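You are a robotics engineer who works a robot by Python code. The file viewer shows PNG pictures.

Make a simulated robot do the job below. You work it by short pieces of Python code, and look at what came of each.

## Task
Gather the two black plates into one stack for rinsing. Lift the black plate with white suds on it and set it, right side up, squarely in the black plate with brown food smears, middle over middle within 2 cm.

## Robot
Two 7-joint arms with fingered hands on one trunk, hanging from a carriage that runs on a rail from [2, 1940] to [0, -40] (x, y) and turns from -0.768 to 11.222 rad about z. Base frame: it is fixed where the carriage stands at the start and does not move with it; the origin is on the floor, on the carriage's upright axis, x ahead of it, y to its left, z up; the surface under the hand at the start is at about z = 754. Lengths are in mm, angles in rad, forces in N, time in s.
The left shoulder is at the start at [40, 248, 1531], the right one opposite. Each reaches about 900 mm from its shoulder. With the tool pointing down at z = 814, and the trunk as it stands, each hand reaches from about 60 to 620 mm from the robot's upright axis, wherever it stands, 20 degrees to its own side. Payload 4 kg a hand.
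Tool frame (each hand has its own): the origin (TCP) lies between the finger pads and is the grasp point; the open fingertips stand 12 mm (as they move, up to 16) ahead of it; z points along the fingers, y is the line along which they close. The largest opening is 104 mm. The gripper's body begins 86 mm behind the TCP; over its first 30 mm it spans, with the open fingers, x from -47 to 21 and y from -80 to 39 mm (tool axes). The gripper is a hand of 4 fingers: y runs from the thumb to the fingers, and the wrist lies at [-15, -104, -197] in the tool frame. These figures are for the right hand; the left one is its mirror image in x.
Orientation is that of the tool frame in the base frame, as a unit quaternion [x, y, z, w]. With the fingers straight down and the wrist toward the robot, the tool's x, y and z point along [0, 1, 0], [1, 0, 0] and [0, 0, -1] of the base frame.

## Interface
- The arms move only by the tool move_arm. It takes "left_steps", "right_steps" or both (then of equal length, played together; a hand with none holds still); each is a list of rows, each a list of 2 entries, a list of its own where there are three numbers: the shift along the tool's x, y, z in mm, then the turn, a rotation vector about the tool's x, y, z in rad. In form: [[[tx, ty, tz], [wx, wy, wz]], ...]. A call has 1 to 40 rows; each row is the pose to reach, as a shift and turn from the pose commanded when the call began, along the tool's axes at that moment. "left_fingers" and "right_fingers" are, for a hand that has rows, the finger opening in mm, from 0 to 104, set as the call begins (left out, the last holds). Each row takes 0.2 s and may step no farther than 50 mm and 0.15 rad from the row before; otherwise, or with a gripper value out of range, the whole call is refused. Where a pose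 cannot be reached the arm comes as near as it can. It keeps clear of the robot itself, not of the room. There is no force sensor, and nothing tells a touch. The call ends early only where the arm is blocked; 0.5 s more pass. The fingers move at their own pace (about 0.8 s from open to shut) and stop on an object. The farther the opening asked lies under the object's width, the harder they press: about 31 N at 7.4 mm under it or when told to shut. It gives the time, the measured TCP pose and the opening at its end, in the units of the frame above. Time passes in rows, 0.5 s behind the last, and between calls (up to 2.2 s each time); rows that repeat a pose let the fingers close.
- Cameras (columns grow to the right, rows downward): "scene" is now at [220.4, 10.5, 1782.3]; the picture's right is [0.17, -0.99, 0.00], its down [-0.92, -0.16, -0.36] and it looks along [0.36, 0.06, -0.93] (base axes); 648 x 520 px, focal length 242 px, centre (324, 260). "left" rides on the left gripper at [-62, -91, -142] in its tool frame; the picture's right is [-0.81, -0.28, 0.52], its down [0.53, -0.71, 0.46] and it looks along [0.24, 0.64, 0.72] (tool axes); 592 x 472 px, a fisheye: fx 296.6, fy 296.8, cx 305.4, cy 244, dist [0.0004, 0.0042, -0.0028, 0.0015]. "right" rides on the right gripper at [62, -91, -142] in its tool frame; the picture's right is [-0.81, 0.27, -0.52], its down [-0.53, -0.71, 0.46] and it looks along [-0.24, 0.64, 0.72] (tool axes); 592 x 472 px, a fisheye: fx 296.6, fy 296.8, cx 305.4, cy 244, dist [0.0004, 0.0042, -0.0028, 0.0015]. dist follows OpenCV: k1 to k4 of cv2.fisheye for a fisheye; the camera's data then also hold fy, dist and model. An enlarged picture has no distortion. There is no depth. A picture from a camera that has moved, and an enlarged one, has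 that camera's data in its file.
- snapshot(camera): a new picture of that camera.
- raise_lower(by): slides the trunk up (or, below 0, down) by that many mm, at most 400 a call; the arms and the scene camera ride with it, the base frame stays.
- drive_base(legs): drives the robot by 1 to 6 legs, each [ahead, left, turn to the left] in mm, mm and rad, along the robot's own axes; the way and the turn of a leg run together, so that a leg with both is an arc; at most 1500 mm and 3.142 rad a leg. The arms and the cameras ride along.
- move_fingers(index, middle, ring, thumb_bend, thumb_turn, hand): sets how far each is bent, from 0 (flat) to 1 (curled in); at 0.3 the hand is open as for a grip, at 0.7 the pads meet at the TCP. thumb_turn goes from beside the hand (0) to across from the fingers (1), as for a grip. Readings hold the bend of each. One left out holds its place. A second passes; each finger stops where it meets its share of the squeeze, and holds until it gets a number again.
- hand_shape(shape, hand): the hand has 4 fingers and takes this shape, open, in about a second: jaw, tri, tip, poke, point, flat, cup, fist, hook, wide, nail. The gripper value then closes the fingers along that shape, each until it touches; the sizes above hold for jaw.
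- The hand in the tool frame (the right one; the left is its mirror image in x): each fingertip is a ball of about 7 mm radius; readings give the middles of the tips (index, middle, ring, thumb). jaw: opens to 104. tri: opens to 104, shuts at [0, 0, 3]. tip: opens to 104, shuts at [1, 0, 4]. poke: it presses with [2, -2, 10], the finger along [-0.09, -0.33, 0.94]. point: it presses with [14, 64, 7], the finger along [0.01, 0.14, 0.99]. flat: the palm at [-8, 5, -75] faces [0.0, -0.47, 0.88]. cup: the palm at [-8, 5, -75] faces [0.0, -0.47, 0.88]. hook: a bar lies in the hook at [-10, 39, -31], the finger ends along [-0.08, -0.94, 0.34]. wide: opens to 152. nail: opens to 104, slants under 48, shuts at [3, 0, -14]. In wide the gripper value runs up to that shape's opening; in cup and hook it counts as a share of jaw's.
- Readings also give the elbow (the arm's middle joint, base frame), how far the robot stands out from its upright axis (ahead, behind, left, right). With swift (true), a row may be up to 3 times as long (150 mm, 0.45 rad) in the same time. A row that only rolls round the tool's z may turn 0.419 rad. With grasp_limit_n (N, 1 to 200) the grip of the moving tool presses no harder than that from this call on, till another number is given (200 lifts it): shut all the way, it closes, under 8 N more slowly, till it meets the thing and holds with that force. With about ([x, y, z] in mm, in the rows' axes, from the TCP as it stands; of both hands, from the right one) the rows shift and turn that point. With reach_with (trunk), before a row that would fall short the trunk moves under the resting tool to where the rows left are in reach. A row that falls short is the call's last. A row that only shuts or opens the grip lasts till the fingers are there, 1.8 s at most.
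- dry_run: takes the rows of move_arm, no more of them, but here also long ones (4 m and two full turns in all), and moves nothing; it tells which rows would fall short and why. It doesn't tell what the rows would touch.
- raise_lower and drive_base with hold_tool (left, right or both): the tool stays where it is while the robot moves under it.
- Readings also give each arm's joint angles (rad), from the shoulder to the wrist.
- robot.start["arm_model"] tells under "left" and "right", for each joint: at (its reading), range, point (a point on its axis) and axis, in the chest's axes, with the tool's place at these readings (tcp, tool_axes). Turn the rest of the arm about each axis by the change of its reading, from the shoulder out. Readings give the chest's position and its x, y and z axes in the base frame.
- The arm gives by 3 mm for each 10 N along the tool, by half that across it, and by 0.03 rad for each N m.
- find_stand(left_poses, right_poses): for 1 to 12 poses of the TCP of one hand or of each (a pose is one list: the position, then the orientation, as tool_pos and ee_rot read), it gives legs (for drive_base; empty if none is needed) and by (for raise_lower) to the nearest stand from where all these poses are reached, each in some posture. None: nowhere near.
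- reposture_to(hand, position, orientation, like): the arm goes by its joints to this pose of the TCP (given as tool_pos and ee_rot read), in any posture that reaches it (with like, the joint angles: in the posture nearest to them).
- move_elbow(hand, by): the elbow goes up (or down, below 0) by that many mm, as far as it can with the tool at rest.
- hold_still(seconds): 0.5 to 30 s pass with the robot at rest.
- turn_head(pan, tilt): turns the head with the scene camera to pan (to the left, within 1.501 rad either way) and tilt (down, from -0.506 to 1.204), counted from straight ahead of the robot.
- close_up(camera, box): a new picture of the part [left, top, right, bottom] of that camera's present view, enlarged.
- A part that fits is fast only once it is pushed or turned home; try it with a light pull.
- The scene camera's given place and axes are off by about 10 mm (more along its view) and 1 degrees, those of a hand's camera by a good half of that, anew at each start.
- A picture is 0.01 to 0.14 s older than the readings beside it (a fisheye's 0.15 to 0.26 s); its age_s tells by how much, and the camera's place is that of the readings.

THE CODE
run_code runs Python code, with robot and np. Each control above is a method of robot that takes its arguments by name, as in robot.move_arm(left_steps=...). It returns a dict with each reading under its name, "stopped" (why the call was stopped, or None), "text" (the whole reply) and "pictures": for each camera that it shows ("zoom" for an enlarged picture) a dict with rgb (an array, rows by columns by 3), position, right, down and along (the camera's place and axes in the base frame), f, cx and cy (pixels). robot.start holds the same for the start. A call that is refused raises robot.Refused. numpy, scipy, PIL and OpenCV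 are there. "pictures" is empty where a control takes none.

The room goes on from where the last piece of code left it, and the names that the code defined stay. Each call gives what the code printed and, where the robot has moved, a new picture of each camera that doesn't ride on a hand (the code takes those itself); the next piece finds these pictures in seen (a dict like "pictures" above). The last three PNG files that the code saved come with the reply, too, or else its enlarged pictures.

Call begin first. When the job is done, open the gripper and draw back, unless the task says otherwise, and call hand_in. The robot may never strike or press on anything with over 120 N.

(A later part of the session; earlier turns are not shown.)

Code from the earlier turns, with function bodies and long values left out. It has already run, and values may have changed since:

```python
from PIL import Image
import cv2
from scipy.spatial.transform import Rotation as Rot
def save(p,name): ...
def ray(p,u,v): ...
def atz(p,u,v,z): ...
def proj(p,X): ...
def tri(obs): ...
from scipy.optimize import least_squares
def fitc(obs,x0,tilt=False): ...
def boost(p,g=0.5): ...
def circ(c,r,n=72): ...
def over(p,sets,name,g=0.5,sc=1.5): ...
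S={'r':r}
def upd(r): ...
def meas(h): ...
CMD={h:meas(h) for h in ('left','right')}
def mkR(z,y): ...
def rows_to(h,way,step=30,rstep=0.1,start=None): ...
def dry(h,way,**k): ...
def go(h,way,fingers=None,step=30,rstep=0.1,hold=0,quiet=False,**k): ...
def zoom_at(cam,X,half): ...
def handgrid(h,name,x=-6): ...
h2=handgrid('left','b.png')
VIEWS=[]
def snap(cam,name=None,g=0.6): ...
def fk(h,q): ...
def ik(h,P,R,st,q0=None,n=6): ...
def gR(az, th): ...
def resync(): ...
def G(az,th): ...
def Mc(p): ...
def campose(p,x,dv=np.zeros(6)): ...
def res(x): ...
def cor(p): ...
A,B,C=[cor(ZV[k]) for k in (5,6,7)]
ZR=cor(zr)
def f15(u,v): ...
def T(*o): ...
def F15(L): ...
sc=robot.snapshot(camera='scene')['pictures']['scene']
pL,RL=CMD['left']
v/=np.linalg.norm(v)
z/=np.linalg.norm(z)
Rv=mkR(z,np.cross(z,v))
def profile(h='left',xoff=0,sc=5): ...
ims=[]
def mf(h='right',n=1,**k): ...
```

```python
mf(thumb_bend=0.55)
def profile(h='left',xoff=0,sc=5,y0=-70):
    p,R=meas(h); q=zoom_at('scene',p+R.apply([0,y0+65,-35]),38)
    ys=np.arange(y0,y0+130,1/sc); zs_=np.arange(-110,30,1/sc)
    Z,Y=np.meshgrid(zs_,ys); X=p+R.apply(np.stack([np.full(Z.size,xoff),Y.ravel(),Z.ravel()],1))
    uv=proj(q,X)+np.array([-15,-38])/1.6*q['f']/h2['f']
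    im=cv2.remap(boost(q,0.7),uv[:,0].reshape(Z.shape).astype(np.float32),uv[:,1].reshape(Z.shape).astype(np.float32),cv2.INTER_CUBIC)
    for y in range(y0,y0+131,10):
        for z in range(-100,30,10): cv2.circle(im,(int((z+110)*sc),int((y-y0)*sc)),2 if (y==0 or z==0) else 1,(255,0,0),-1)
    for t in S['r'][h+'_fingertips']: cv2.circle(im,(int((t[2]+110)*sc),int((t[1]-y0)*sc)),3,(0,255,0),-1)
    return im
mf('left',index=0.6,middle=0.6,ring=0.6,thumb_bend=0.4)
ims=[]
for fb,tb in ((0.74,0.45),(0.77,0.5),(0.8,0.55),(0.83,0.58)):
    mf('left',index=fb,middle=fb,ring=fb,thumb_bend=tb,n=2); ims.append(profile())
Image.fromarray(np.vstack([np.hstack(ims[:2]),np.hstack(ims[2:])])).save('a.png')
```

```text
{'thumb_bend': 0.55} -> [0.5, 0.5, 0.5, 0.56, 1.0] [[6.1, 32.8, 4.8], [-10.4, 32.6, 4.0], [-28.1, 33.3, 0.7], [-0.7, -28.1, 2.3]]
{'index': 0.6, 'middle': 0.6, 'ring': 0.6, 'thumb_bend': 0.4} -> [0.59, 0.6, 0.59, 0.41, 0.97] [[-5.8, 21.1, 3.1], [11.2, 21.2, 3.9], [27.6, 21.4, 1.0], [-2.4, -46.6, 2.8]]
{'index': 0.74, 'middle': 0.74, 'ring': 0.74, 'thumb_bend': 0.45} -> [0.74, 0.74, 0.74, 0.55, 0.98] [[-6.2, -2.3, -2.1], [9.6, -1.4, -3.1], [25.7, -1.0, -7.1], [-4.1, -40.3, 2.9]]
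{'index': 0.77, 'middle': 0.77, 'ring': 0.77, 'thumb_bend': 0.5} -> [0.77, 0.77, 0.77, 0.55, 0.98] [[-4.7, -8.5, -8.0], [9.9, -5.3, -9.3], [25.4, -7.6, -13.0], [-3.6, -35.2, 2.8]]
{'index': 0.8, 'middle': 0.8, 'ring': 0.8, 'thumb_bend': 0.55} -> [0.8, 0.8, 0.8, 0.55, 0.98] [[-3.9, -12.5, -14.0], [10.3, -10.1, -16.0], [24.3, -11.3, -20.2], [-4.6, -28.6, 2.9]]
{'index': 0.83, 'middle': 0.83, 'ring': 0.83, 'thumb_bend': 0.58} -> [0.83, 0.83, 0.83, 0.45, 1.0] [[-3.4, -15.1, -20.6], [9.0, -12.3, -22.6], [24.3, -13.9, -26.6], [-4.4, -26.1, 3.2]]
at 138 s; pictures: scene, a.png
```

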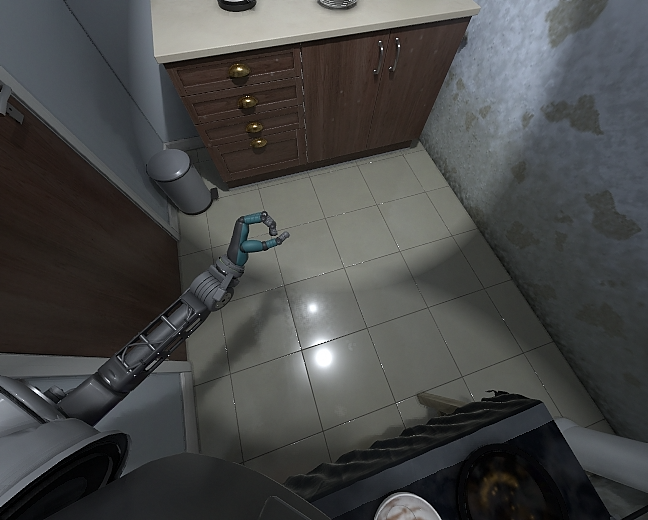

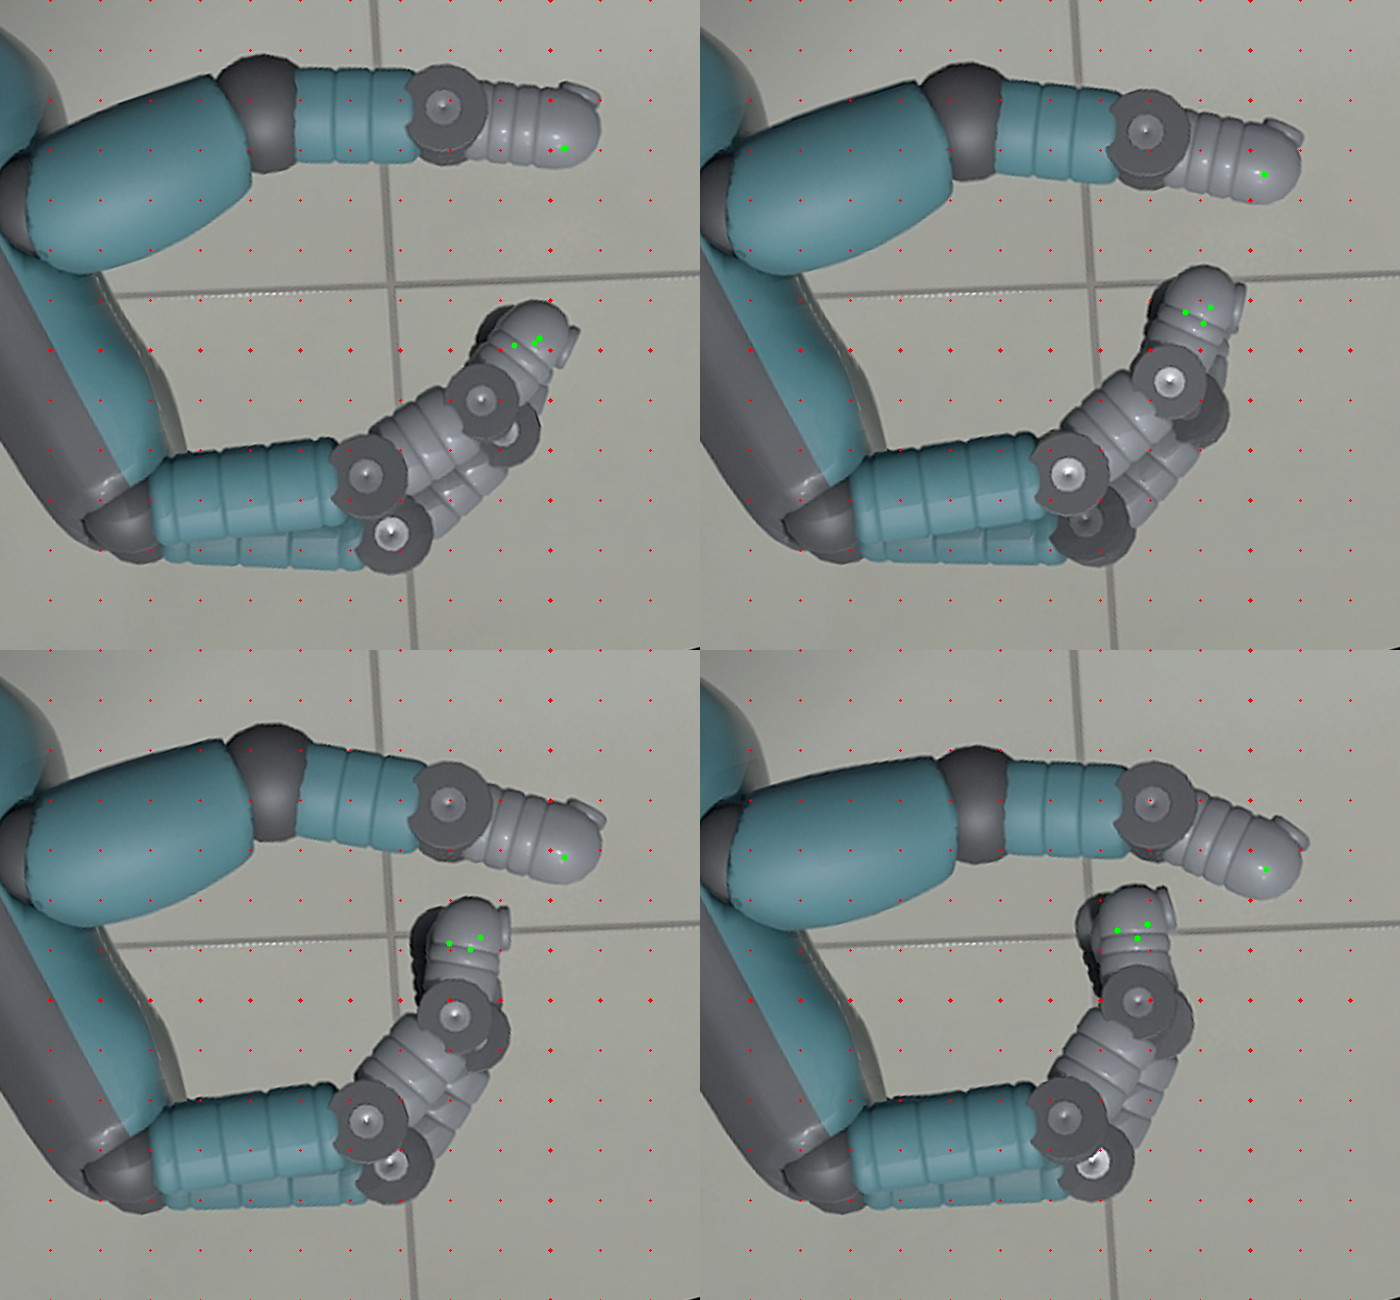

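```python
r=upd(robot.hand_shape(shape='jaw',hand='left'))
def FR(az,th,roll=0):
    a=np.radians(az); t=np.radians(th); e=np.array([np.cos(a),np.sin(a),0]); up=np.array([0,0,1.])
    return Rot.from_rotvec(-e*np.radians(roll))*mkR(-e*np.cos(t)-up*np.sin(t), -e*np.sin(t)+up*np.cos(t))
qn=S['r']['right_joint angles']
for nm,Pg,sts in (('src',[776,-143,790],[(220,0.8,1150),(220,1.1,1150),(300,1.1,1150),(300,0.8,1120),(350,1.2,1150)]),('dst',[444,108,815],[(220,0.8,1150),(350,1.1,1150),(500,1.1,1150),(550,0.8,1150),(600,1.2,1150)])):
    for st in sts:
        for q0 in ([0.5,1.0,-0.5,1.2,0,-1.4,1.0],[0.5,1.0,-0.5,1.2,0,1.4,-1.0]):
            e,q,pts=ik('right',Pg,FR(90,27),st,q0=q0,n=3); print(nm,st,'e %.0f'%e,q,pts[3].round(),pts[5].round())
# left rail as a line
obs=[(A,F15([(570,3),(660,55),(745,105)])),(B,F15([(622,3),(690,70),(745,125)])),(ZR,[(140,287),(200,249),(285,200)]),(cor(VIEWS[10]),[(205,218),(250,248),(290,273)]),(cor(VIEWS[11]),[(287,147),(320,179),(345,205)])]
def rr(x):
    a=np.array([660,x[0],x[1]]);b=np.array([880,x[2],x[3]]);d=(b-a)/np.linalg.norm(b-a);o=[]
    for p,L in obs:
        for u,v in L:
            n=np.cross(ray(p,u,v),d); o.append((a-p['position'])@n/np.linalg.norm(n))
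    return o
s=least_squares(rr,[-100,750,-100,750]);print('rail',s.x,s.fun)
```

```text
src (220, 0.8, 1150) e 0 [ 0.43  0.74 -0.21  0.61 -0.79 -1.88  1.94] [450.  19. 942.] [761.  80. 786.]
src (220, 0.8, 1150) e 0 [ 0.55  0.43  0.79  0.61  1.27  1.59 -1.28] [433.  88. 917.] [761.  80. 787.]
src (220, 1.1, 1150) e 0 [-0.23  0.83  0.38  0.87 -0.67 -1.91  1.93] [450.  12. 938.] [761.  80. 786.]
src (220, 1.1, 1150) e 0 [ 0.2   0.47  1.19  0.87  1.36  1.48 -1.36] [424. 123. 882.] [761.  80. 787.]
src (300, 1.1, 1150) e 0 [-0.42  1.09 -0.04  0.75 -0.   -1.81  2.2 ] [480.  63. 999.] [761.  80. 786.]
src (300, 1.1, 1150) e 0 [ 0.1   0.58  1.27  0.75  1.41  1.38 -1.3 ] [436. 161. 898.] [761.  80. 787.]
src (300, 0.8, 1120) e 0 [ 0.25  0.93 -0.22  0.75 -0.58 -1.85  1.93] [444.  33. 934.] [761.  80. 786.]
src (300, 0.8, 1120) e 0 [ 0.47  0.47  0.94  0.75  1.23  1.42 -1.36] [426. 140. 880.] [761.  80. 787.]
src (350, 1.2, 1150) e 0 [-0.6   1.06  0.01  0.56  0.14 -1.61  2.26] [ 487.  136. 1002.] [761.  80. 786.]
src (350, 1.2, 1150) e 0 [-0.08  0.7   1.5   0.56  1.41  1.29 -1.19] [458. 198. 923.] [761.  80. 787.]
dst (220, 0.8, 1150) e 64 [-0.16 -0.3   0.25  1.85 -2.02 -1.91  1.43] [127. 123. 837.] [436. 294. 823.]
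dst (220, 0.8, 1150) e 64 [-0.16 -0.3   0.25  1.85  1.12  1.91 -1.72] [128. 123. 837.] [436. 294. 823.]
dst (350, 1.1, 1150) e 24 [-0.46 -0.3   0.69  2.07 -1.66 -1.91  1.54] [116. 202. 857.] [445. 322. 812.]
dst (350, 1.1, 1150) e 23 [-0.46 -0.3   0.69  2.07  1.48  1.91 -1.6 ] [116. 202. 857.] [445. 322. 813.]
dst (500, 1.1, 1150) e 106 [ 1.06  2.14 -2.38  2.11  0.71 -1.91  2.9 ] [ 426.  162. 1207.] [472. 274. 876.]
dst (500, 1.1, 1150) e 0 [-0.7  -0.3   0.9   2.07  1.79  1.75 -1.44] [ 89. 288. 894.] [429. 331. 812.]
dst (550, 0.8, 1150) e 101 [ 0.01  1.81 -1.27  2.    0.92 -1.91  2.9 ] [ 443.  188. 1199.] [486. 287. 863.]
dst (550, 0.8, 1150) e 0 [-0.52 -0.18  0.78  2.02  1.64  1.6  -1.52] [ 79. 330. 859.] [429. 331. 812.]
dst (600, 1.2, 1150) e 78 [ 1.12  2.4  -2.47  2.06  0.59 -1.91  2.9 ] [ 385.  263. 1228.] [476. 338. 895.]
dst (600, 1.2, 1150) e 0 [-0.85 -0.3   1.11  1.91  2.05  1.59 -1.3 ] [ 98. 359. 929.] [429. 331. 812.]
rail [-97.78 751.97 -98.41 751.16] [-1.34 -0.35  0.36 -0.32  0.55  1.07 -2.06 -0.49 -0.98  0.44 -0.57 -0.66
  1.1   1.57  1.23]
at 139 s; pictures: scene
```

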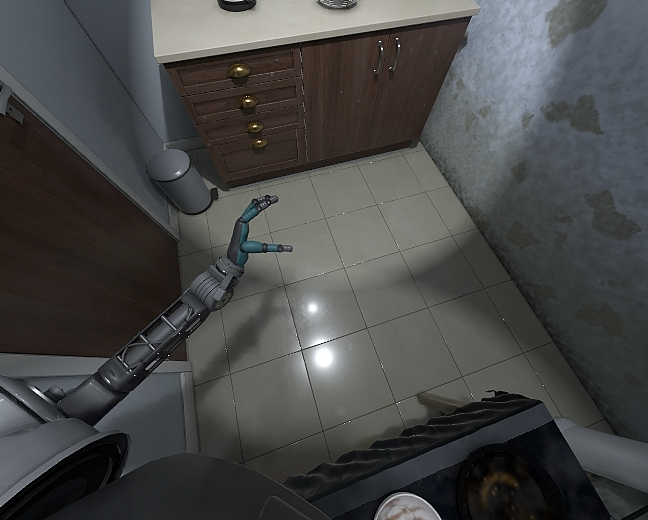

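```python
way=[([680,-100,960],G(110,45)),([650,120,1000],G(90,50))]
d=dry('right',way)
if 'every row is in reach' in d['text']:
    go('right',way)
    hd=S['r']['robot x, y, heading'][2]; dy=380-S['r']['robot x, y, heading'][1]
    r=upd(robot.drive_base(legs=[[dy*np.sin(hd),dy*np.cos(hd),0],[0,0,0.3]])); resync(); print(r['text'])
    st=(r['robot x, y, heading'][1],r['robot x, y, heading'][2],r['chest position'][2])
    for Pg in ([740,150,980],[720,200,960]):
        e,q,pts=ik('right',Pg,FR(90,35),st,q0=[-0.5,1.1,0,0.8,0.1,-1.6,2.2],n=3); print(st,'e %.0f'%e,q,pts[3].round(),pts[5].round())
r=upd(robot.turn_head(pan=-1.2,tilt=1.0))
```

```text
every row is in reach
right fingertips at the last pose, as now bent (base frame): [[645.0, 143.0, 975.0], [662.0, 143.0, 975.0], [678.0, 146.0, 978.0], [652.0, 97.0, 1014.0]]
right at [652.7 120.5 998.9] err [ 2.7  0.5 -1.1] rot err 0.005 w 45.8 elbow [462.3, -117.2, 1279.6] q [-0.208, 1.747, 0.052, 1.794, 1.686, -1.422, -0.534] chest [-0.6, 222.2, 1228.4]
clock: 144.7
left_tool_pos: [-19.6, 894.7, 989.7]
left_ee_rot: [0.089, 0.696, 0.307, 0.643]
left_gripper_width: 96.9
left_shape: jaw
left_bend: [0.31, 0.3, 0.3, 0.33, 0.97]
left_fingertips: [[-5.9, 58.1, 3.1], [10.6, 58.8, 3.4], [27.4, 60.4, -0.2], [0.8, -59.5, 2.1]]
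left_joint angles: [-0.559, 0.457, 0.028, 2.107, 0.374, 0.403, 1.129]
left_elbow: [-389.1, 477.8, 967.4]
right_tool_pos: [653.0, 476.2, 998.6]
right_ee_rot: [-0.143, 0.93, -0.336, 0.05]
right_gripper_width: 45.8
right_shape: fingers
right_bend: [0.5, 0.5, 0.5, 0.56, 1.0]
right_fingertips: [[6.1, 32.8, 4.8], [-10.4, 32.6, 4.0], [-28.1, 33.3, 0.7], [-1.0, -27.3, 2.5]]
right_joint angles: [-0.204, 1.747, 0.049, 1.794, 1.686, -1.422, -0.536]
right_elbow: [545.1, 195.2, 1278.6]
trunk travel left (down, up): [-351.0, 412.0]
robot x, y, heading: [-1.2, 379.0, 1.1]
stands out: [509.0, 156.0, 463.0, 634.0]
chest position: [-0.2, 379.3, 1228.4]
chest axes: [[0.4513, 0.8924, -0.0001], [-0.8924, 0.4513, -0.0001], [0.0, 0.0002, 1.0]]
head pan, tilt: [0.45, 1.15]
(379.0, 1.1, 1228.4) e 0 [-0.8   2.03 -0.36  1.49  1.4  -1.91  2.7 ] [ 556.  271. 1300.] [ 725.  371. 1008.]
(379.0, 1.1, 1228.4) e 0 [-1.01  2.13 -0.19  1.5   1.55 -1.91  2.78] [ 559.  317. 1291.] [705. 421. 988.]
at 147 s; pictures: scene
```

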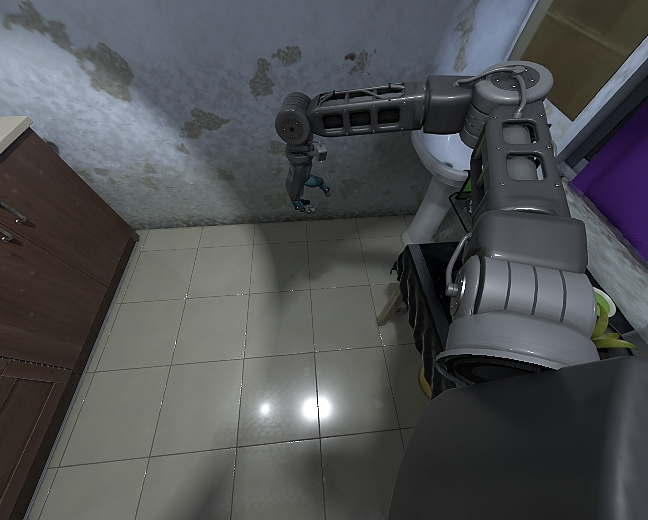

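```python
Pg=[740,80,1000]; Rf=FR(95,35)
e,q,pts=ik('right',Pg,Rf,st,q0=[-0.3,0.9,0.6,1.2,-0.9,-1.6,2.0],n=1); print(e,q,pts[3],pts[5])
qa=np.array(S['r']['right_joint angles']); Rz=Rot.from_rotvec([0,0,st[1]]); o=np.array([0,st[0],st[2]])
for t in np.linspace(0,1,6):
    a,_,pp=fk('right',qa+(q-qa)*t); print((Rz.apply(a)+o).round(),(Rz.apply(pp[3])+o).round(),(Rz.apply(pp[5])+o).round())
try:
    r=upd(robot.reposture_to(hand='right',position=Pg,orientation=Rf.as_quat().tolist(),like=q.tolist())); resync(); print(r['text'])
    p=snap('right','a.png')
except robot.Refused as ex: print(ex)
```

```text
0.0005458952842515697 [-0.29  0.56  0.83  1.63 -1.09 -1.91  1.31] [384.11 166.16 969.9 ] [ 705.78  299.31 1027.47]
[653. 475. 998.] [ 543.  195. 1279.] [ 654.  524. 1217.]
[734. 459. 996.] [ 540.  178. 1208.] [ 671.  506. 1205.]
[ 804.  408. 1002.] [ 522.  167. 1139.] [ 692.  473. 1184.]
[ 840.  312. 1005.] [ 489.  161. 1073.] [ 710.  425. 1149.]
[ 820.  191. 1001.] [ 442.  160. 1016.] [ 718.  365. 1096.]
[ 740.   80. 1000.] [384. 166. 970.] [ 706.  299. 1027.]
clock: 153.8
left_tool_pos: [-19.9, 894.8, 989.7]
left_ee_rot: [0.089, 0.696, 0.307, 0.643]
left_gripper_width: 96.9
left_shape: jaw
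left_bend: [0.31, 0.3, 0.3, 0.33, 0.97]
left_fingertips: [[-5.9, 58.1, 3.1], [10.6, 58.8, 3.4], [27.4, 60.4, -0.2], [0.8, -59.5, 2.1]]
left_joint angles: [-0.559, 0.457, 0.028, 2.107, 0.374, 0.403, 1.129]
left_elbow: [-389.1, 477.8, 967.4]
right_tool_pos: [739.8, 80.8, 999.8]
right_ee_rot: [0.886, 0.039, 0.018, 0.461]
right_gripper_width: 45.8
right_shape: fingers
right_bend: [0.5, 0.5, 0.5, 0.56, 1.0]
right_fingertips: [[6.1, 32.8, 4.8], [-10.4, 32.6, 4.0], [-28.1, 33.3, 0.7], [-1.0, -27.3, 2.5]]
right_joint angles: [-0.293, 0.555, 0.838, 1.637, -1.087, -1.909, 1.306]
right_elbow: [383.0, 168.3, 971.0]
trunk travel left (down, up): [-351.0, 412.0]
robot x, y, heading: [-1.1, 379.0, 1.1]
stands out: [509.0, 156.0, 463.0, 822.0]
chest position: [-0.2, 379.3, 1228.3]
chest axes: [[0.4509, 0.8926, -0.0001], [-0.8926, 0.4509, -0.0001], [0.0, 0.0001, 1.0]]
head pan, tilt: [-1.201, 1.002]
at 154 s; pictures: scene, a.png
```

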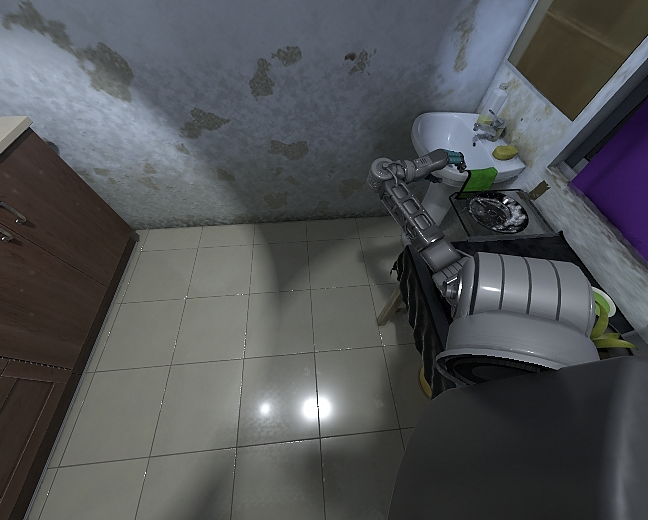

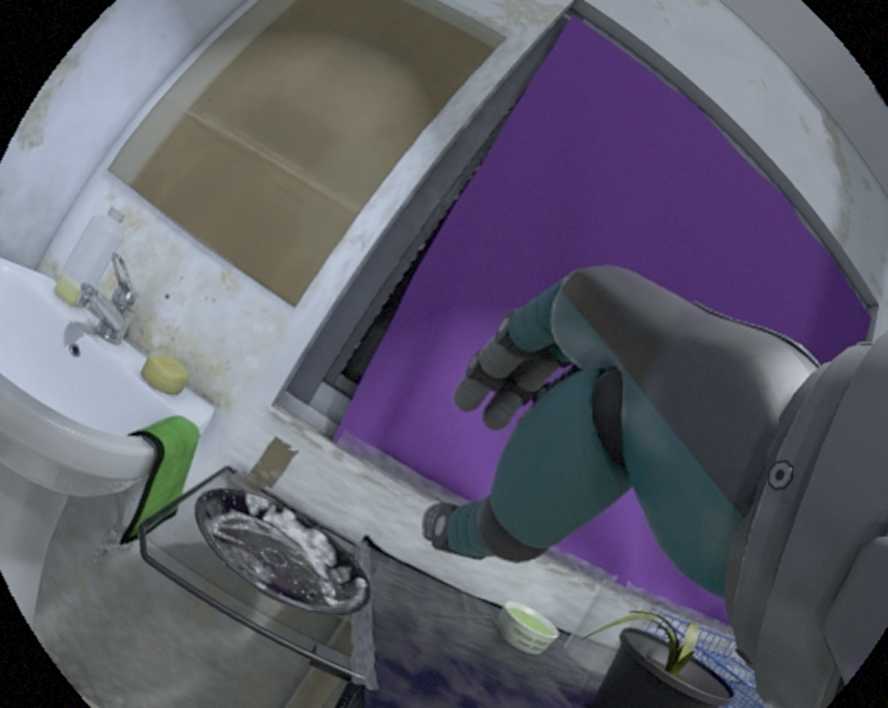

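```python
way=[([776,-20,930],FR(90,30))]
d=dry('right',way)
if 'every row is in reach' in d['text']:
    go('right',way)
    r=upd(robot.raise_lower(by=-100)); resync(); print(r['right_tool_pos'],r['right_elbow'],r['right_joint angles'],r['chest position'])
    for fb in (0.74,0.76,0.78,0.80,0.6): mf(index=fb,middle=fb,ring=0.6,thumb_bend=0.55)
    p=snap('right','a.png')
    d=dry('right',[([776,-80,800],FR(90,27)),([776,-150,788],FR(90,27))])
```

```text
every row is in reach
right fingertips at the last pose, as now bent (base frame): [[783.0, -41.0, 957.0], [766.0, -41.0, 957.0], [750.0, -37.0, 959.0], [776.0, -10.0, 905.0]]
right at [774.8 -19.5 930.8] err [-1.2  0.5  0.8] rot err 0.007 w 45.8 elbow [413.0, 185.5, 978.4] q [-0.175, 0.604, 0.949, 1.122, -1.204, -1.662, 1.6] chest [-0.2, 379.4, 1228.8]
[778.7, -20.7, 830.1] [412.1, 184.6, 878.2] [-0.178, 0.602, 0.949, 1.124, -1.201, -1.662, 1.6] [1.0, 379.2, 1131.4]
{'index': 0.74, 'middle': 0.74, 'ring': 0.6, 'thumb_bend': 0.55} -> [0.74, 0.74, 0.6, 0.58, 1.0] [[5.0, -2.9, -2.2], [-10.5, -0.6, -2.4], [-27.1, 20.5, -0.2], [-1.0, -27.3, 2.5]]
{'index': 0.76, 'middle': 0.76, 'ring': 0.6, 'thumb_bend': 0.55} -> [0.76, 0.76, 0.6, 0.58, 1.0] [[4.9, -5.3, -5.7], [-10.2, -3.7, -7.0], [-27.1, 20.5, -0.2], [-1.0, -27.3, 2.5]]
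{'index': 0.78, 'middle': 0.78, 'ring': 0.6, 'thumb_bend': 0.55} -> [0.78, 0.78, 0.6, 0.58, 1.0] [[4.8, -8.6, -9.5], [-9.8, -6.9, -11.6], [-27.1, 20.5, -0.2], [-1.0, -27.3, 2.5]]
{'index': 0.8, 'middle': 0.8, 'ring': 0.6, 'thumb_bend': 0.55} -> [0.8, 0.8, 0.6, 0.58, 1.0] [[3.8, -12.2, -14.8], [-9.8, -9.4, -15.9], [-27.1, 20.5, -0.2], [-1.0, -27.3, 2.5]]
{'index': 0.6, 'middle': 0.6, 'ring': 0.6, 'thumb_bend': 0.55} -> [0.6, 0.6, 0.6, 0.57, 1.0] [[6.6, 20.2, 4.1], [-11.3, 19.9, 3.6], [-27.1, 20.5, -0.2], [-1.1, -28.2, 2.9]]
every row is in reach
right fingertips at the last pose, as now bent (base frame): [[779.0, -162.0, 805.0], [762.0, -162.0, 805.0], [746.0, -159.0, 808.0], [772.0, -140.0, 763.0]]
at 167 s; pictures: scene, a.png
```

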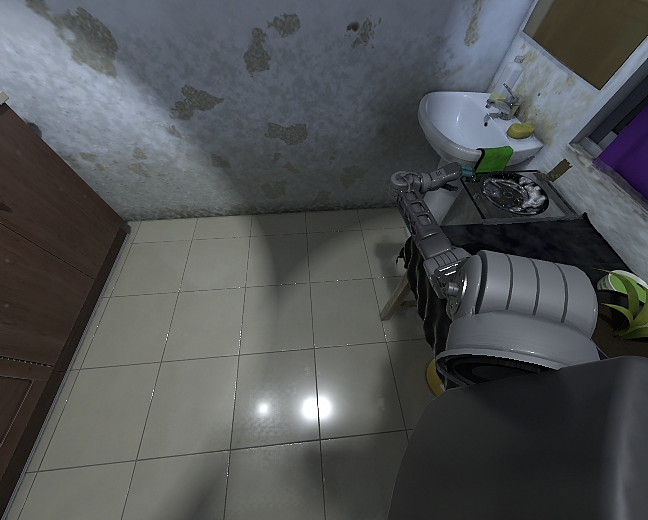

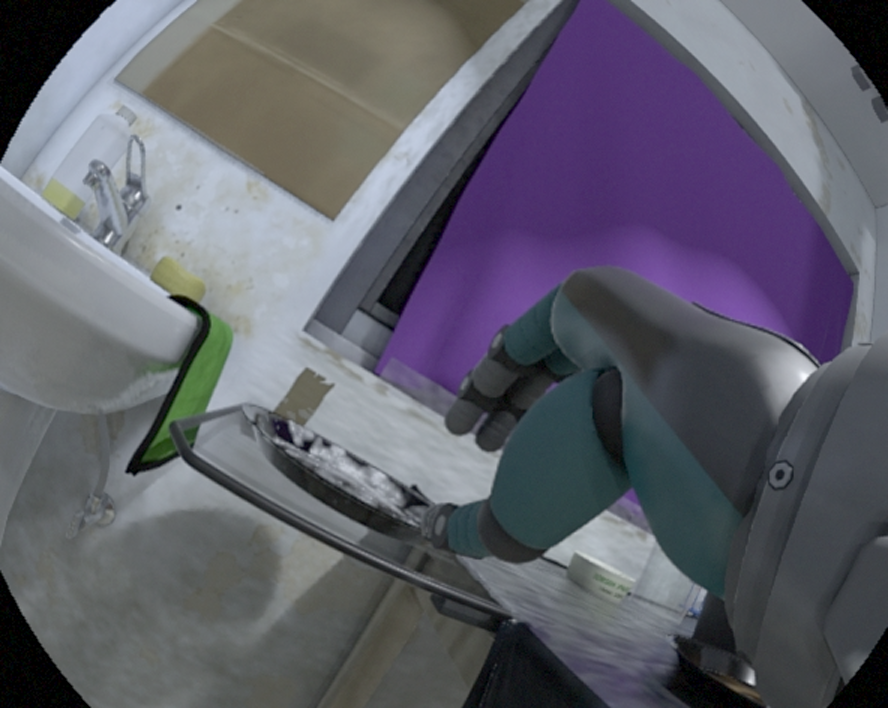

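```python
r=upd(robot.move_elbow(hand='right',by=50)); print(r['right_elbow'],r['right_joint angles'])
go('right',[([778,-65,792],FR(90,27))],step=15,hold=2)
def zoomR(X,half,name=None,sets=(),g=0.6,sc=1.6):
    q=dict(zoom_at('right',X,half)); q['pose']=meas('right'); q=cor(q)
    if name: over(q,list(sets),name,g=g,sc=sc)
    return q
def tips(h='right'):
    p,R=meas(h); return p+R.apply(np.array(S['r'][h+'_fingertips']))
Cs=np.array([776.5,-240,778])
def plate_sets(C): return [circ(C,117,120),circ(C-[0,0,24],89.5,120)]
E1=zoomR([800,-150,768],75,'a.png',plate_sets(Cs)+[tips()])
over(E1,[],'b.png',g=0.6,sc=1.6)
print(tips(),E1['position'])
```

```text
[424.6, 130.6, 919.1] [-0.421, 0.771, 0.723, 1.127, -0.785, -1.857, 1.728]
right at [775.  -64.4 792.4] err [-3.   0.6  0.4] rot err 0.004 w 32.6 elbow [433.0, 147.1, 917.0] q [-0.361, 0.784, 0.675, 0.874, -0.813, -1.733, 1.873] chest [0.7, 378.7, 1129.1]
[[781.65 -77.17 808.56]
 [763.75 -76.6  808.57]
 [747.96 -73.49 810.86]
 [773.82 -54.27 765.93]] [840.26 107.95 778.57]
at 172 s; pictures: scene, a.png, b.png
```

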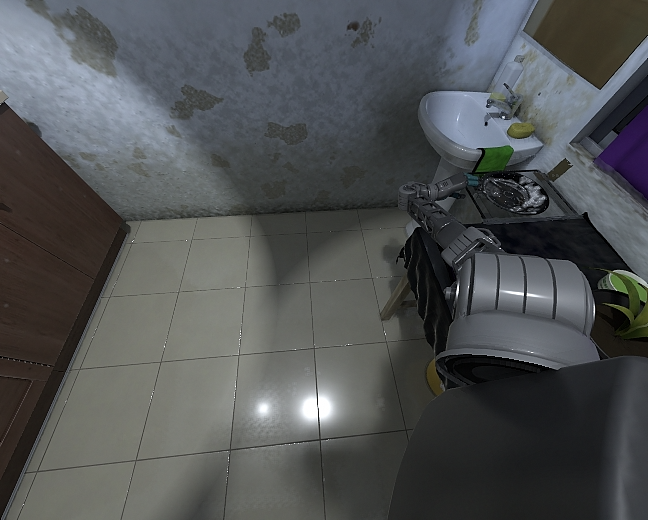

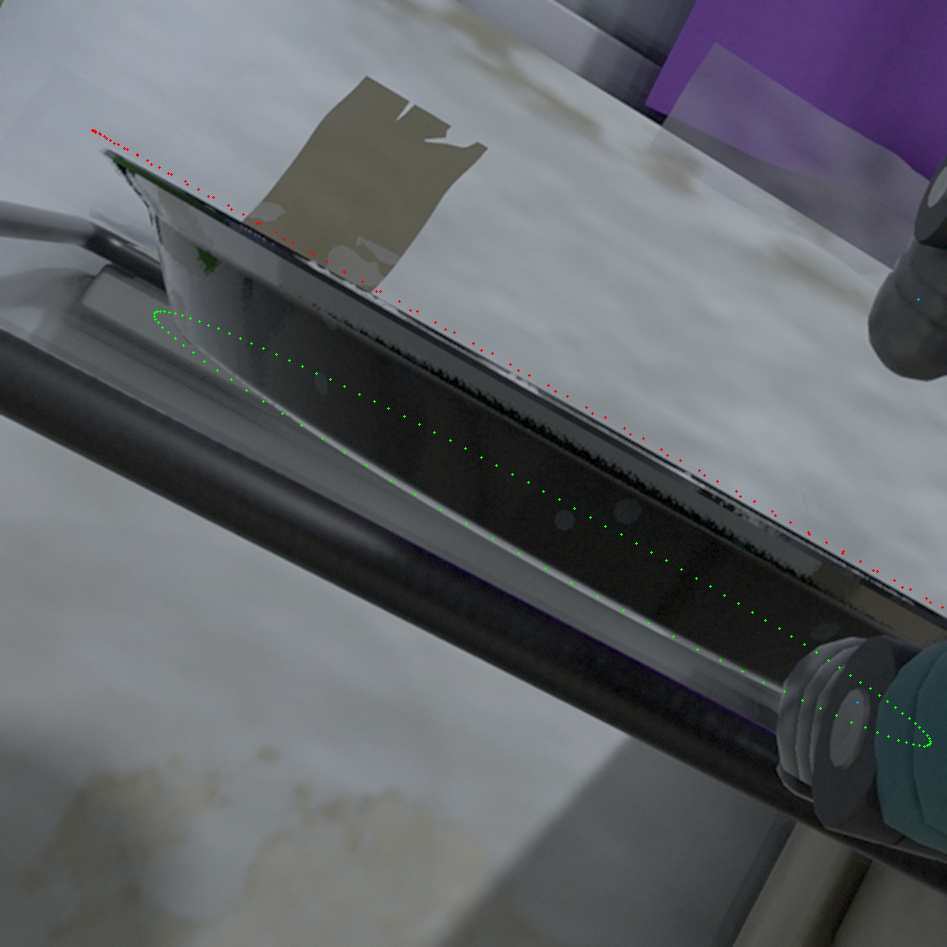

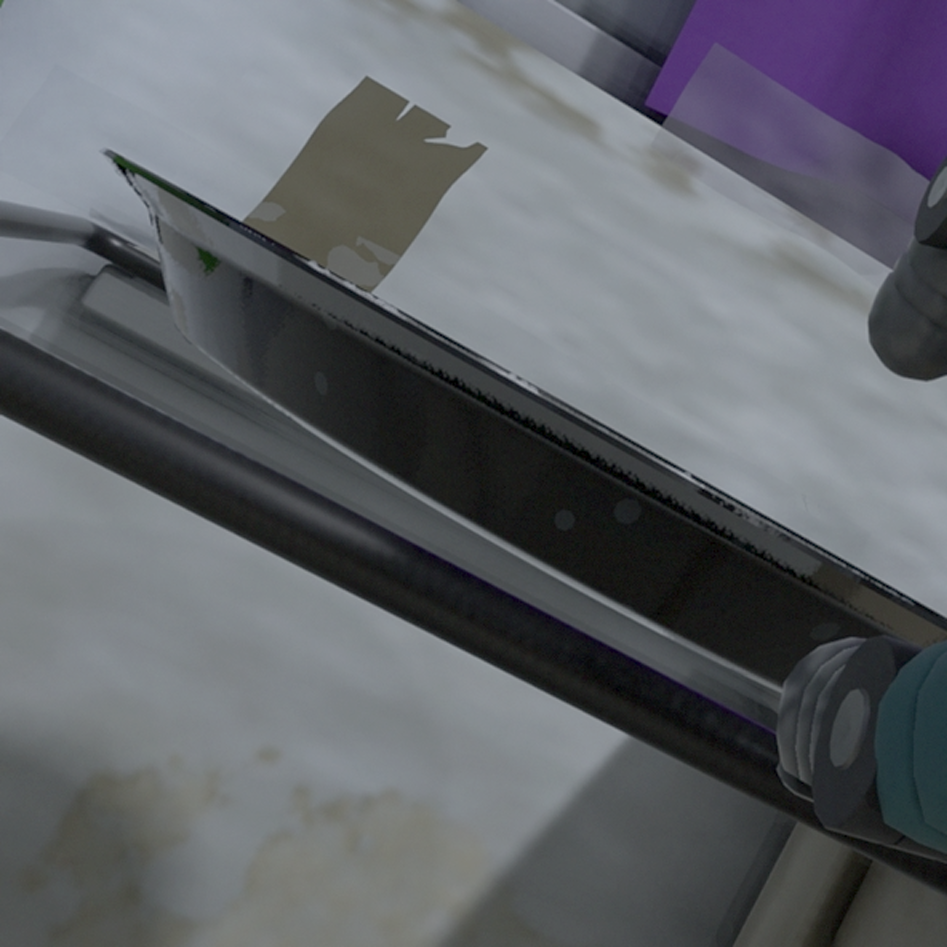

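```python
def sil(p,u,v,C,sc=1.6):
    d=ray(p,(u+.5)/sc-.5,(v+.5)/sc-.5); o=p['position']; t=((C[:2]-o[:2])@d[:2])/(d[:2]@d[:2]); X=o+t*d
    return round(np.linalg.norm(X[:2]-C[:2]),1),round(X[2],1)
print([sil(E1,u,v,Cs) for u,v in [(106,149),(103,153),(122,172),(147,205),(158,240),(168,290),(186,338)]])
def cyl(p,u,v,C,R,sc=1.6):
    d=ray(p,(u+.5)/sc-.5,(v+.5)/sc-.5); o=p['position']; a=d[:2]@d[:2]; b=(o[:2]-C[:2])@d[:2]; c=(o[:2]-C[:2])@(o[:2]-C[:2])-R*R
    return (o+d*(-b-np.sqrt(b*b-a*c))/a).round(1)
print('rim top',cyl(E1,600,427,Cs,117),cyl(E1,900,590,Cs,117))
print('rim low',cyl(E1,595,434,Cs,117))
print('flange/wall',cyl(E1,580,458,Cs,104),cyl(E1,790,575,Cs,104))
print('foot',cyl(E1,520,548,Cs,88),cyl(E1,750,674,Cs,88),cyl(E1,517,554,Cs,88))
for u,v in ((500,590),(470,647)):
    d=ray(E1,u/1.6,v/1.6);o=E1['position'];print('rail',o+d*(-98-o[1])/d[1])
E2=zoomR(tips()[3]+[5,-20,10],50,'a.png',[tips()],g=0.5)
print(E1['f'])
```

```text
[(np.float64(113.1), np.float64(776.2)), (np.float64(113.1), np.float64(775.3)), (np.float64(108.5), np.float64(774.0)), (np.float64(101.5), np.float64(770.9)), (np.float64(96.3), np.float64(766.2)), (np.float64(89.7), np.float64(758.8)), (np.float64(82.0), np.float64(752.5))]
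rim top [ 798.9 -125.2  776.8] [ 746.3 -127.   777.4]
rim low [ 799.  -125.2  775.6]
flange/wall [ 796.9 -138.   771.4] [ 759.3 -137.4  771.3]
foot [ 795.  -154.   754.7] [ 751.3 -155.7  754. ] [ 794.9 -154.   753.7]
rail [804.12 -98.   754.36]
rail [803.75 -98.   747.01]
1003.8
at 174 s; pictures: a.png
```

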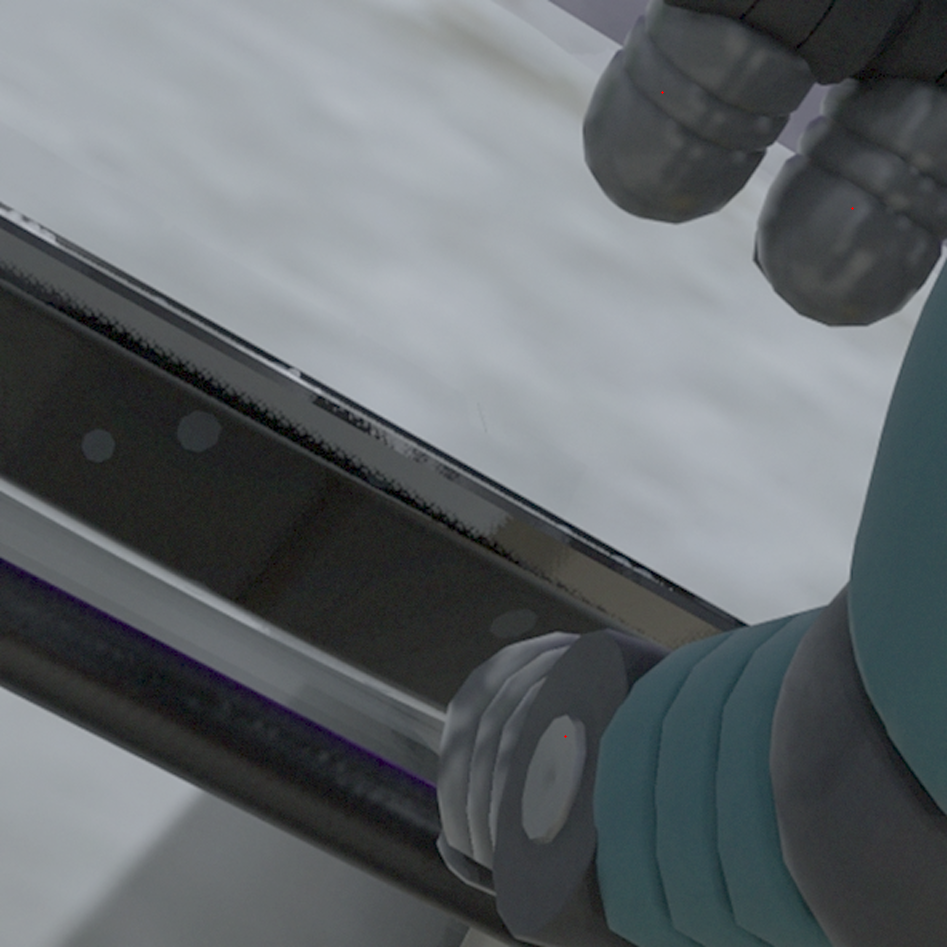

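```python
mf(thumb_bend=0.57)
Rf=FR(90,27)
go('right',[([778,-120,790.5],Rf)],step=10,hold=2); print(tips())
E=zoomR(tips()[3]+[10,-10,12],55,'a.png',[tips()]+plate_sets(Cs),g=0.5)
Z=zoom_at('scene',[776,-150,770],25); over(Z,[],'b.png',g=0.6)
```

```text
{'thumb_bend': 0.57} -> [0.6, 0.6, 0.6, 0.57, 1.0] [[6.6, 20.2, 4.1], [-11.3, 19.9, 3.6], [-27.1, 20.5, -0.2], [-0.2, -26.1, 3.0]]
right at [ 775.7 -119.6  791.6] err [-2.3  0.4  1.1] rot err 0.002 w 31.4 elbow [439.0, 140.9, 932.3] q [-0.389, 0.826, 0.723, 0.733, -0.794, -1.606, 1.934] chest [0.8, 378.8, 1129.1]
[[ 782.31 -132.45  807.71]
 [ 764.41 -131.85  807.7 ]
 [ 748.62 -128.72  809.99]
 [ 775.47 -110.39  766.99]]
at 181 s; pictures: scene, a.png, b.png
```

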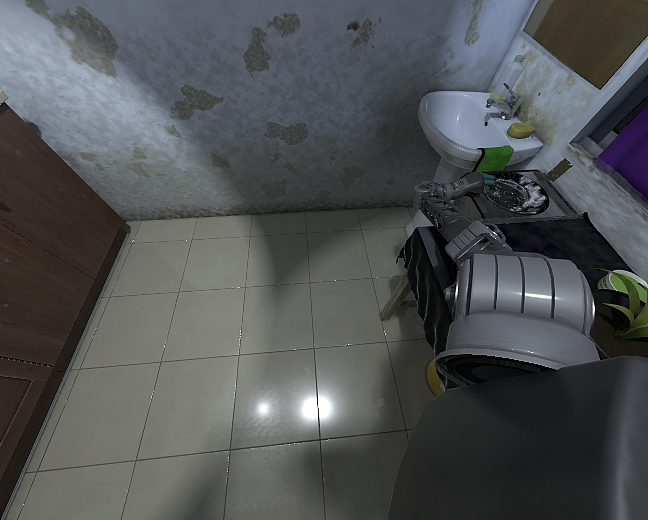

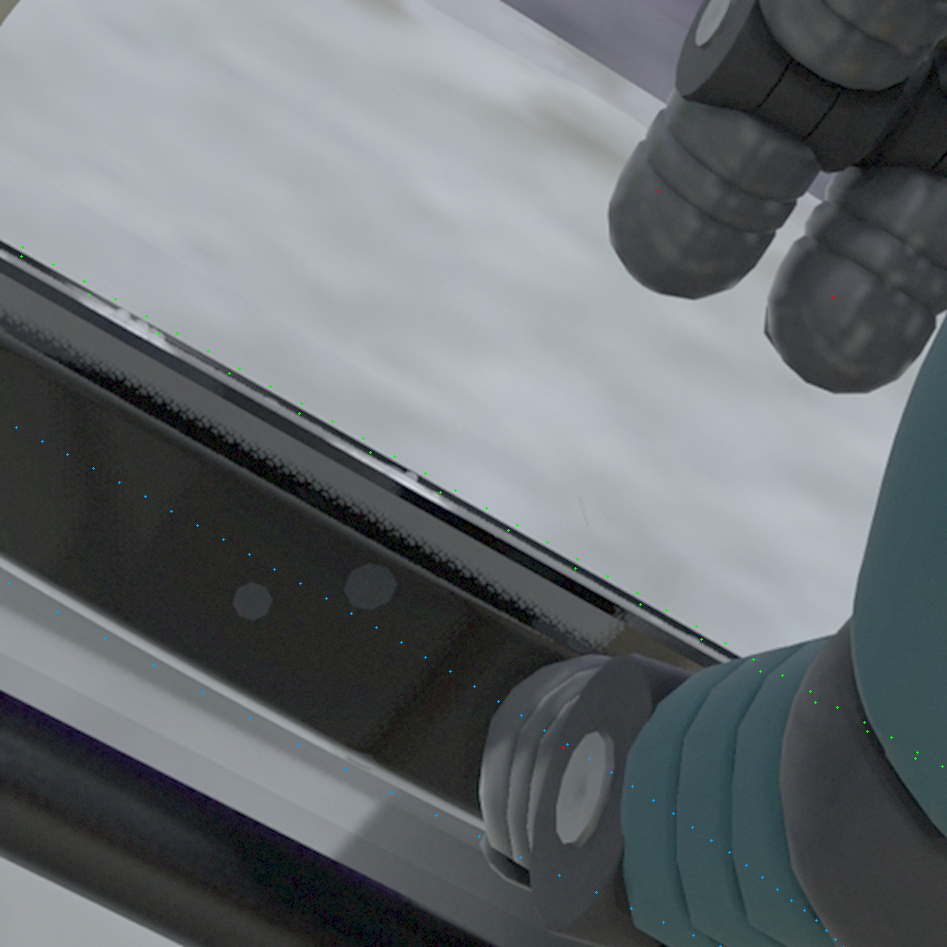

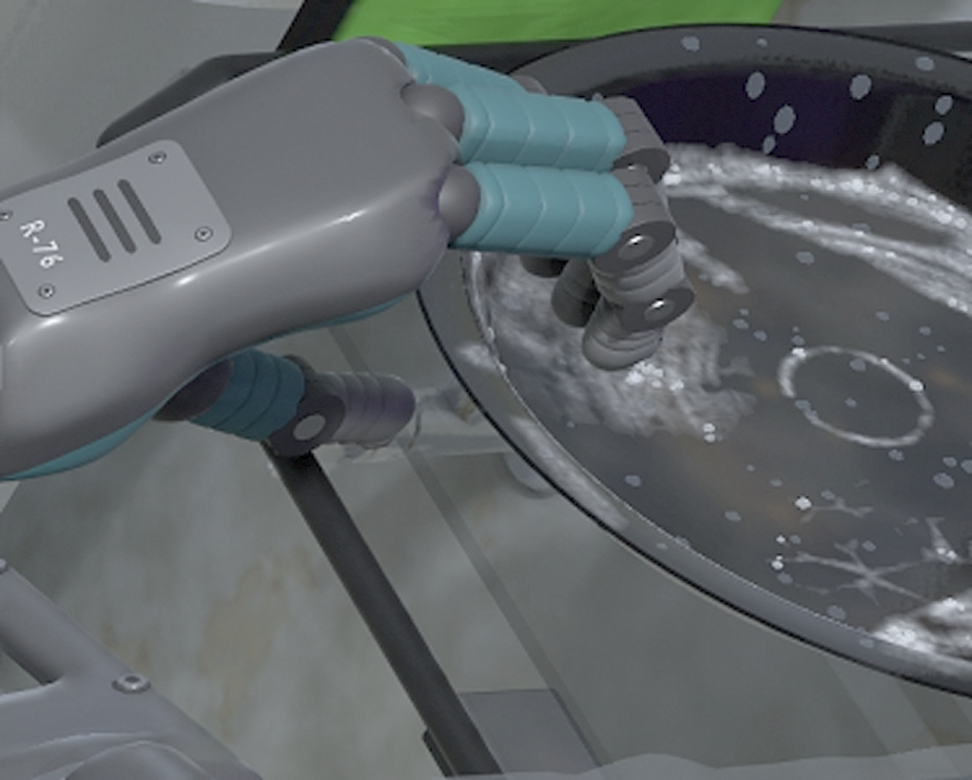

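```python
go('right',[([778,-124,788.3],Rf),([778,-141,788.3],Rf)],step=4,hold=2); print(tips())
def look(n1='a.png',n2='b.png',C=None):
    t=tips(); E=zoomR(t[3]+[12,-3,10],55,n1,[t],g=0.5,sc=1.3)
    Z=zoom_at('scene',t[3]+[0,-15,5],25); over(Z,[],n2,g=0.6,sc=1.4); return E,Z
look(n1='c.png')
mf(index=0.77,middle=0.77); print(tips())
E,Z=look()
```

```text
right at [ 774.3 -140.5  789. ] err [-3.7  0.5  0.7] rot err 0.002 w 31.4 elbow [447.3, 144.7, 935.9] q [-0.374, 0.852, 0.719, 0.635, -0.792, -1.545, 1.974] chest [0.7, 378.7, 1129.1]
[[ 780.91 -153.35  805.11]
 [ 763.01 -152.75  805.1 ]
 [ 747.22 -149.62  807.39]
 [ 774.07 -131.29  764.39]]
{'index': 0.77, 'middle': 0.77} -> [0.77, 0.77, 0.6, 0.58, 1.0] [[4.6, -7.6, -6.8], [-10.6, -6.7, -9.4], [-27.7, 20.6, -0.7], [-0.8, -25.3, 3.2]]
[[ 779.2  -130.69  785.52]
 [ 764.01 -128.77  787.53]
 [ 746.92 -148.92  807.91]
 [ 773.77 -131.53  765.22]]
at 191 s; pictures: scene, c.png, a.png, b.png
```

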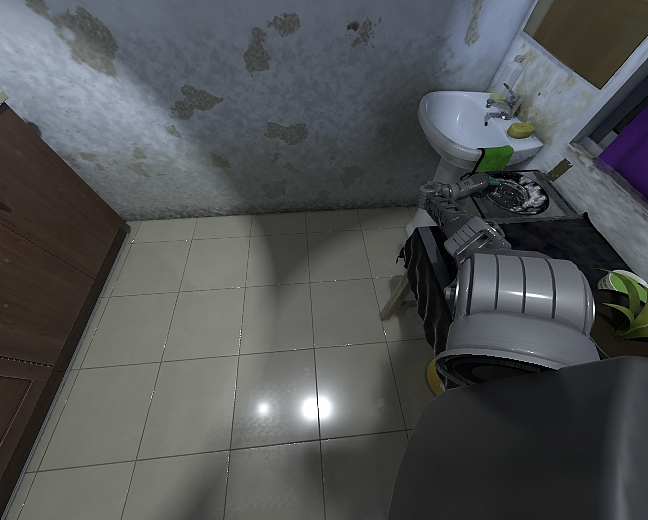

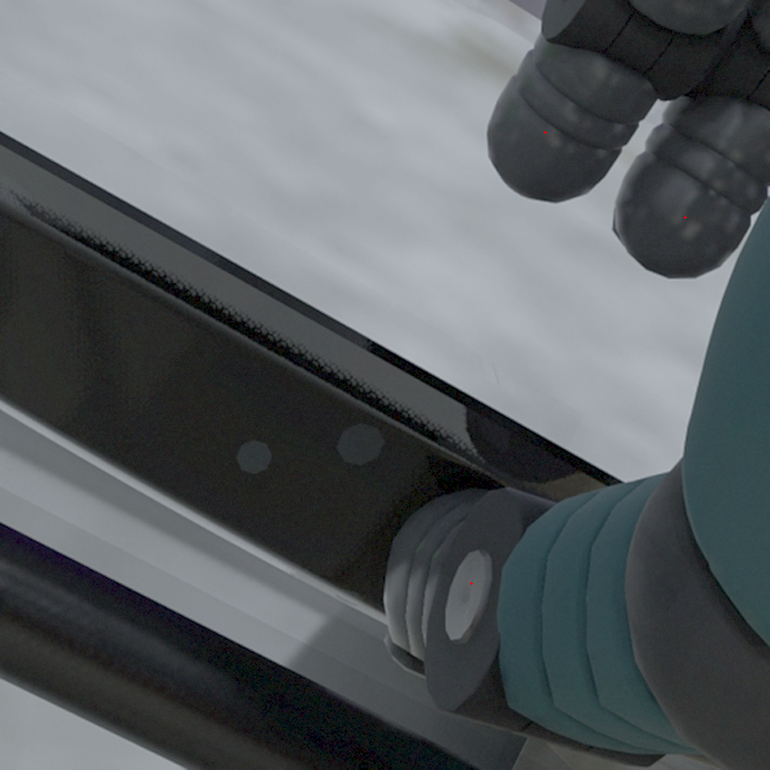

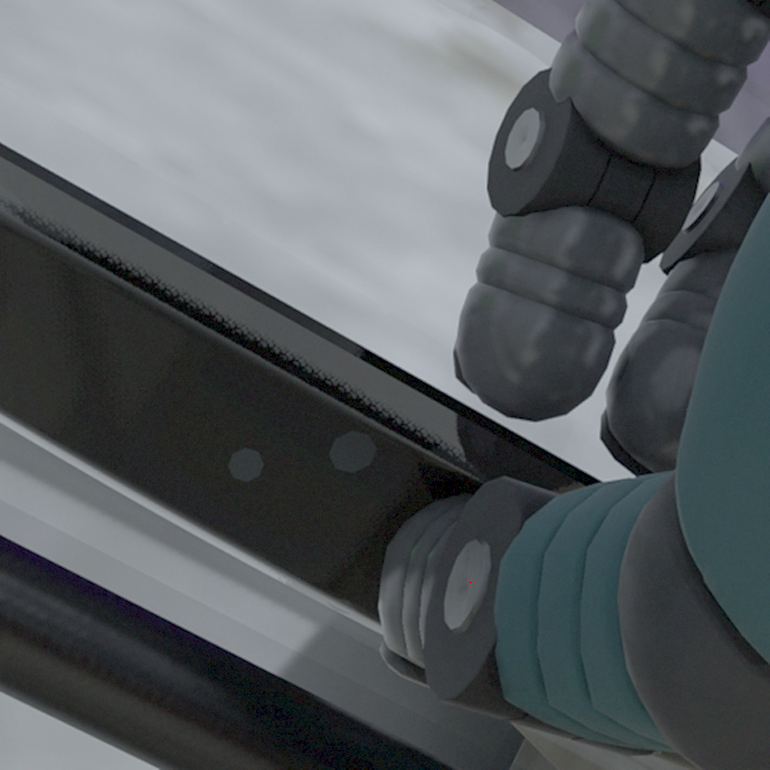

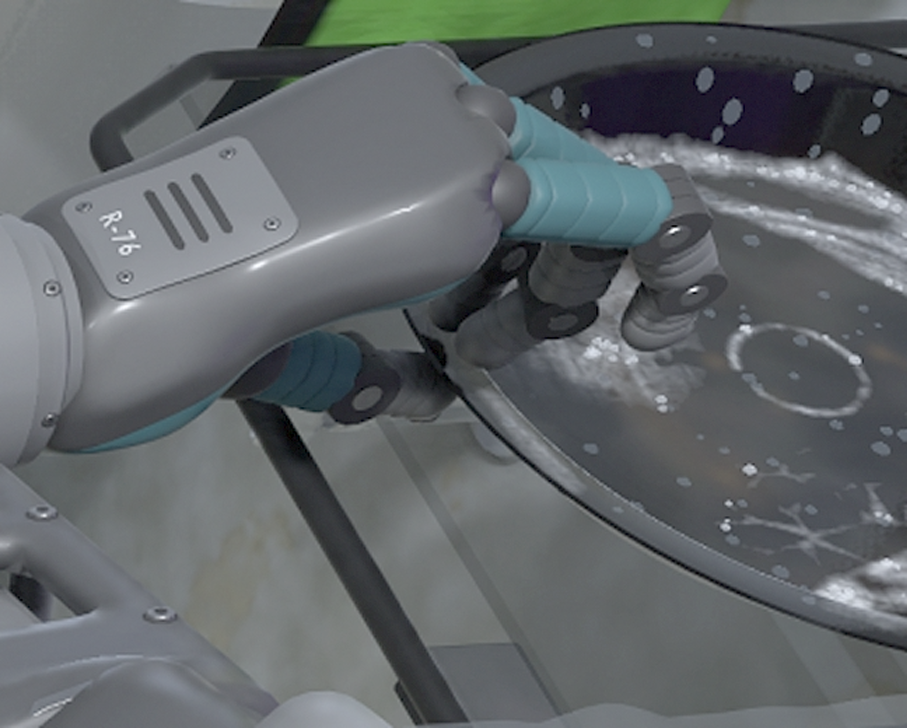

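```python
mf(index=0.787,middle=0.782); print(tips())
mf(thumb_bend=0.7); print(tips())
E,Z=look()
```

```text
{'index': 0.787, 'middle': 0.782} -> [0.78, 0.78, 0.6, 0.58, 1.0] [[5.2, -9.9, -10.1], [-9.9, -6.7, -12.2], [-27.7, 20.6, -0.7], [-0.8, -25.3, 3.2]]
[[ 782.17 -127.09  783.98]
 [ 767.08 -126.7   787.8 ]
 [ 749.33 -149.4   806.89]
 [ 776.16 -131.94  764.22]]
{'thumb_bend': 0.7} -> [0.77, 0.78, 0.6, 0.7, 1.0] [[4.5, -7.3, -8.1], [-9.9, -6.7, -12.2], [-27.7, 20.6, -0.7], [0.3, -18.5, 5.0]]
[[ 779.49 -129.36  786.57]
 [ 765.09 -125.99  789.01]
 [ 747.36 -148.67  808.14]
 [ 775.25 -135.93  770.65]]
at 197 s; pictures: scene, a.png, b.png
```

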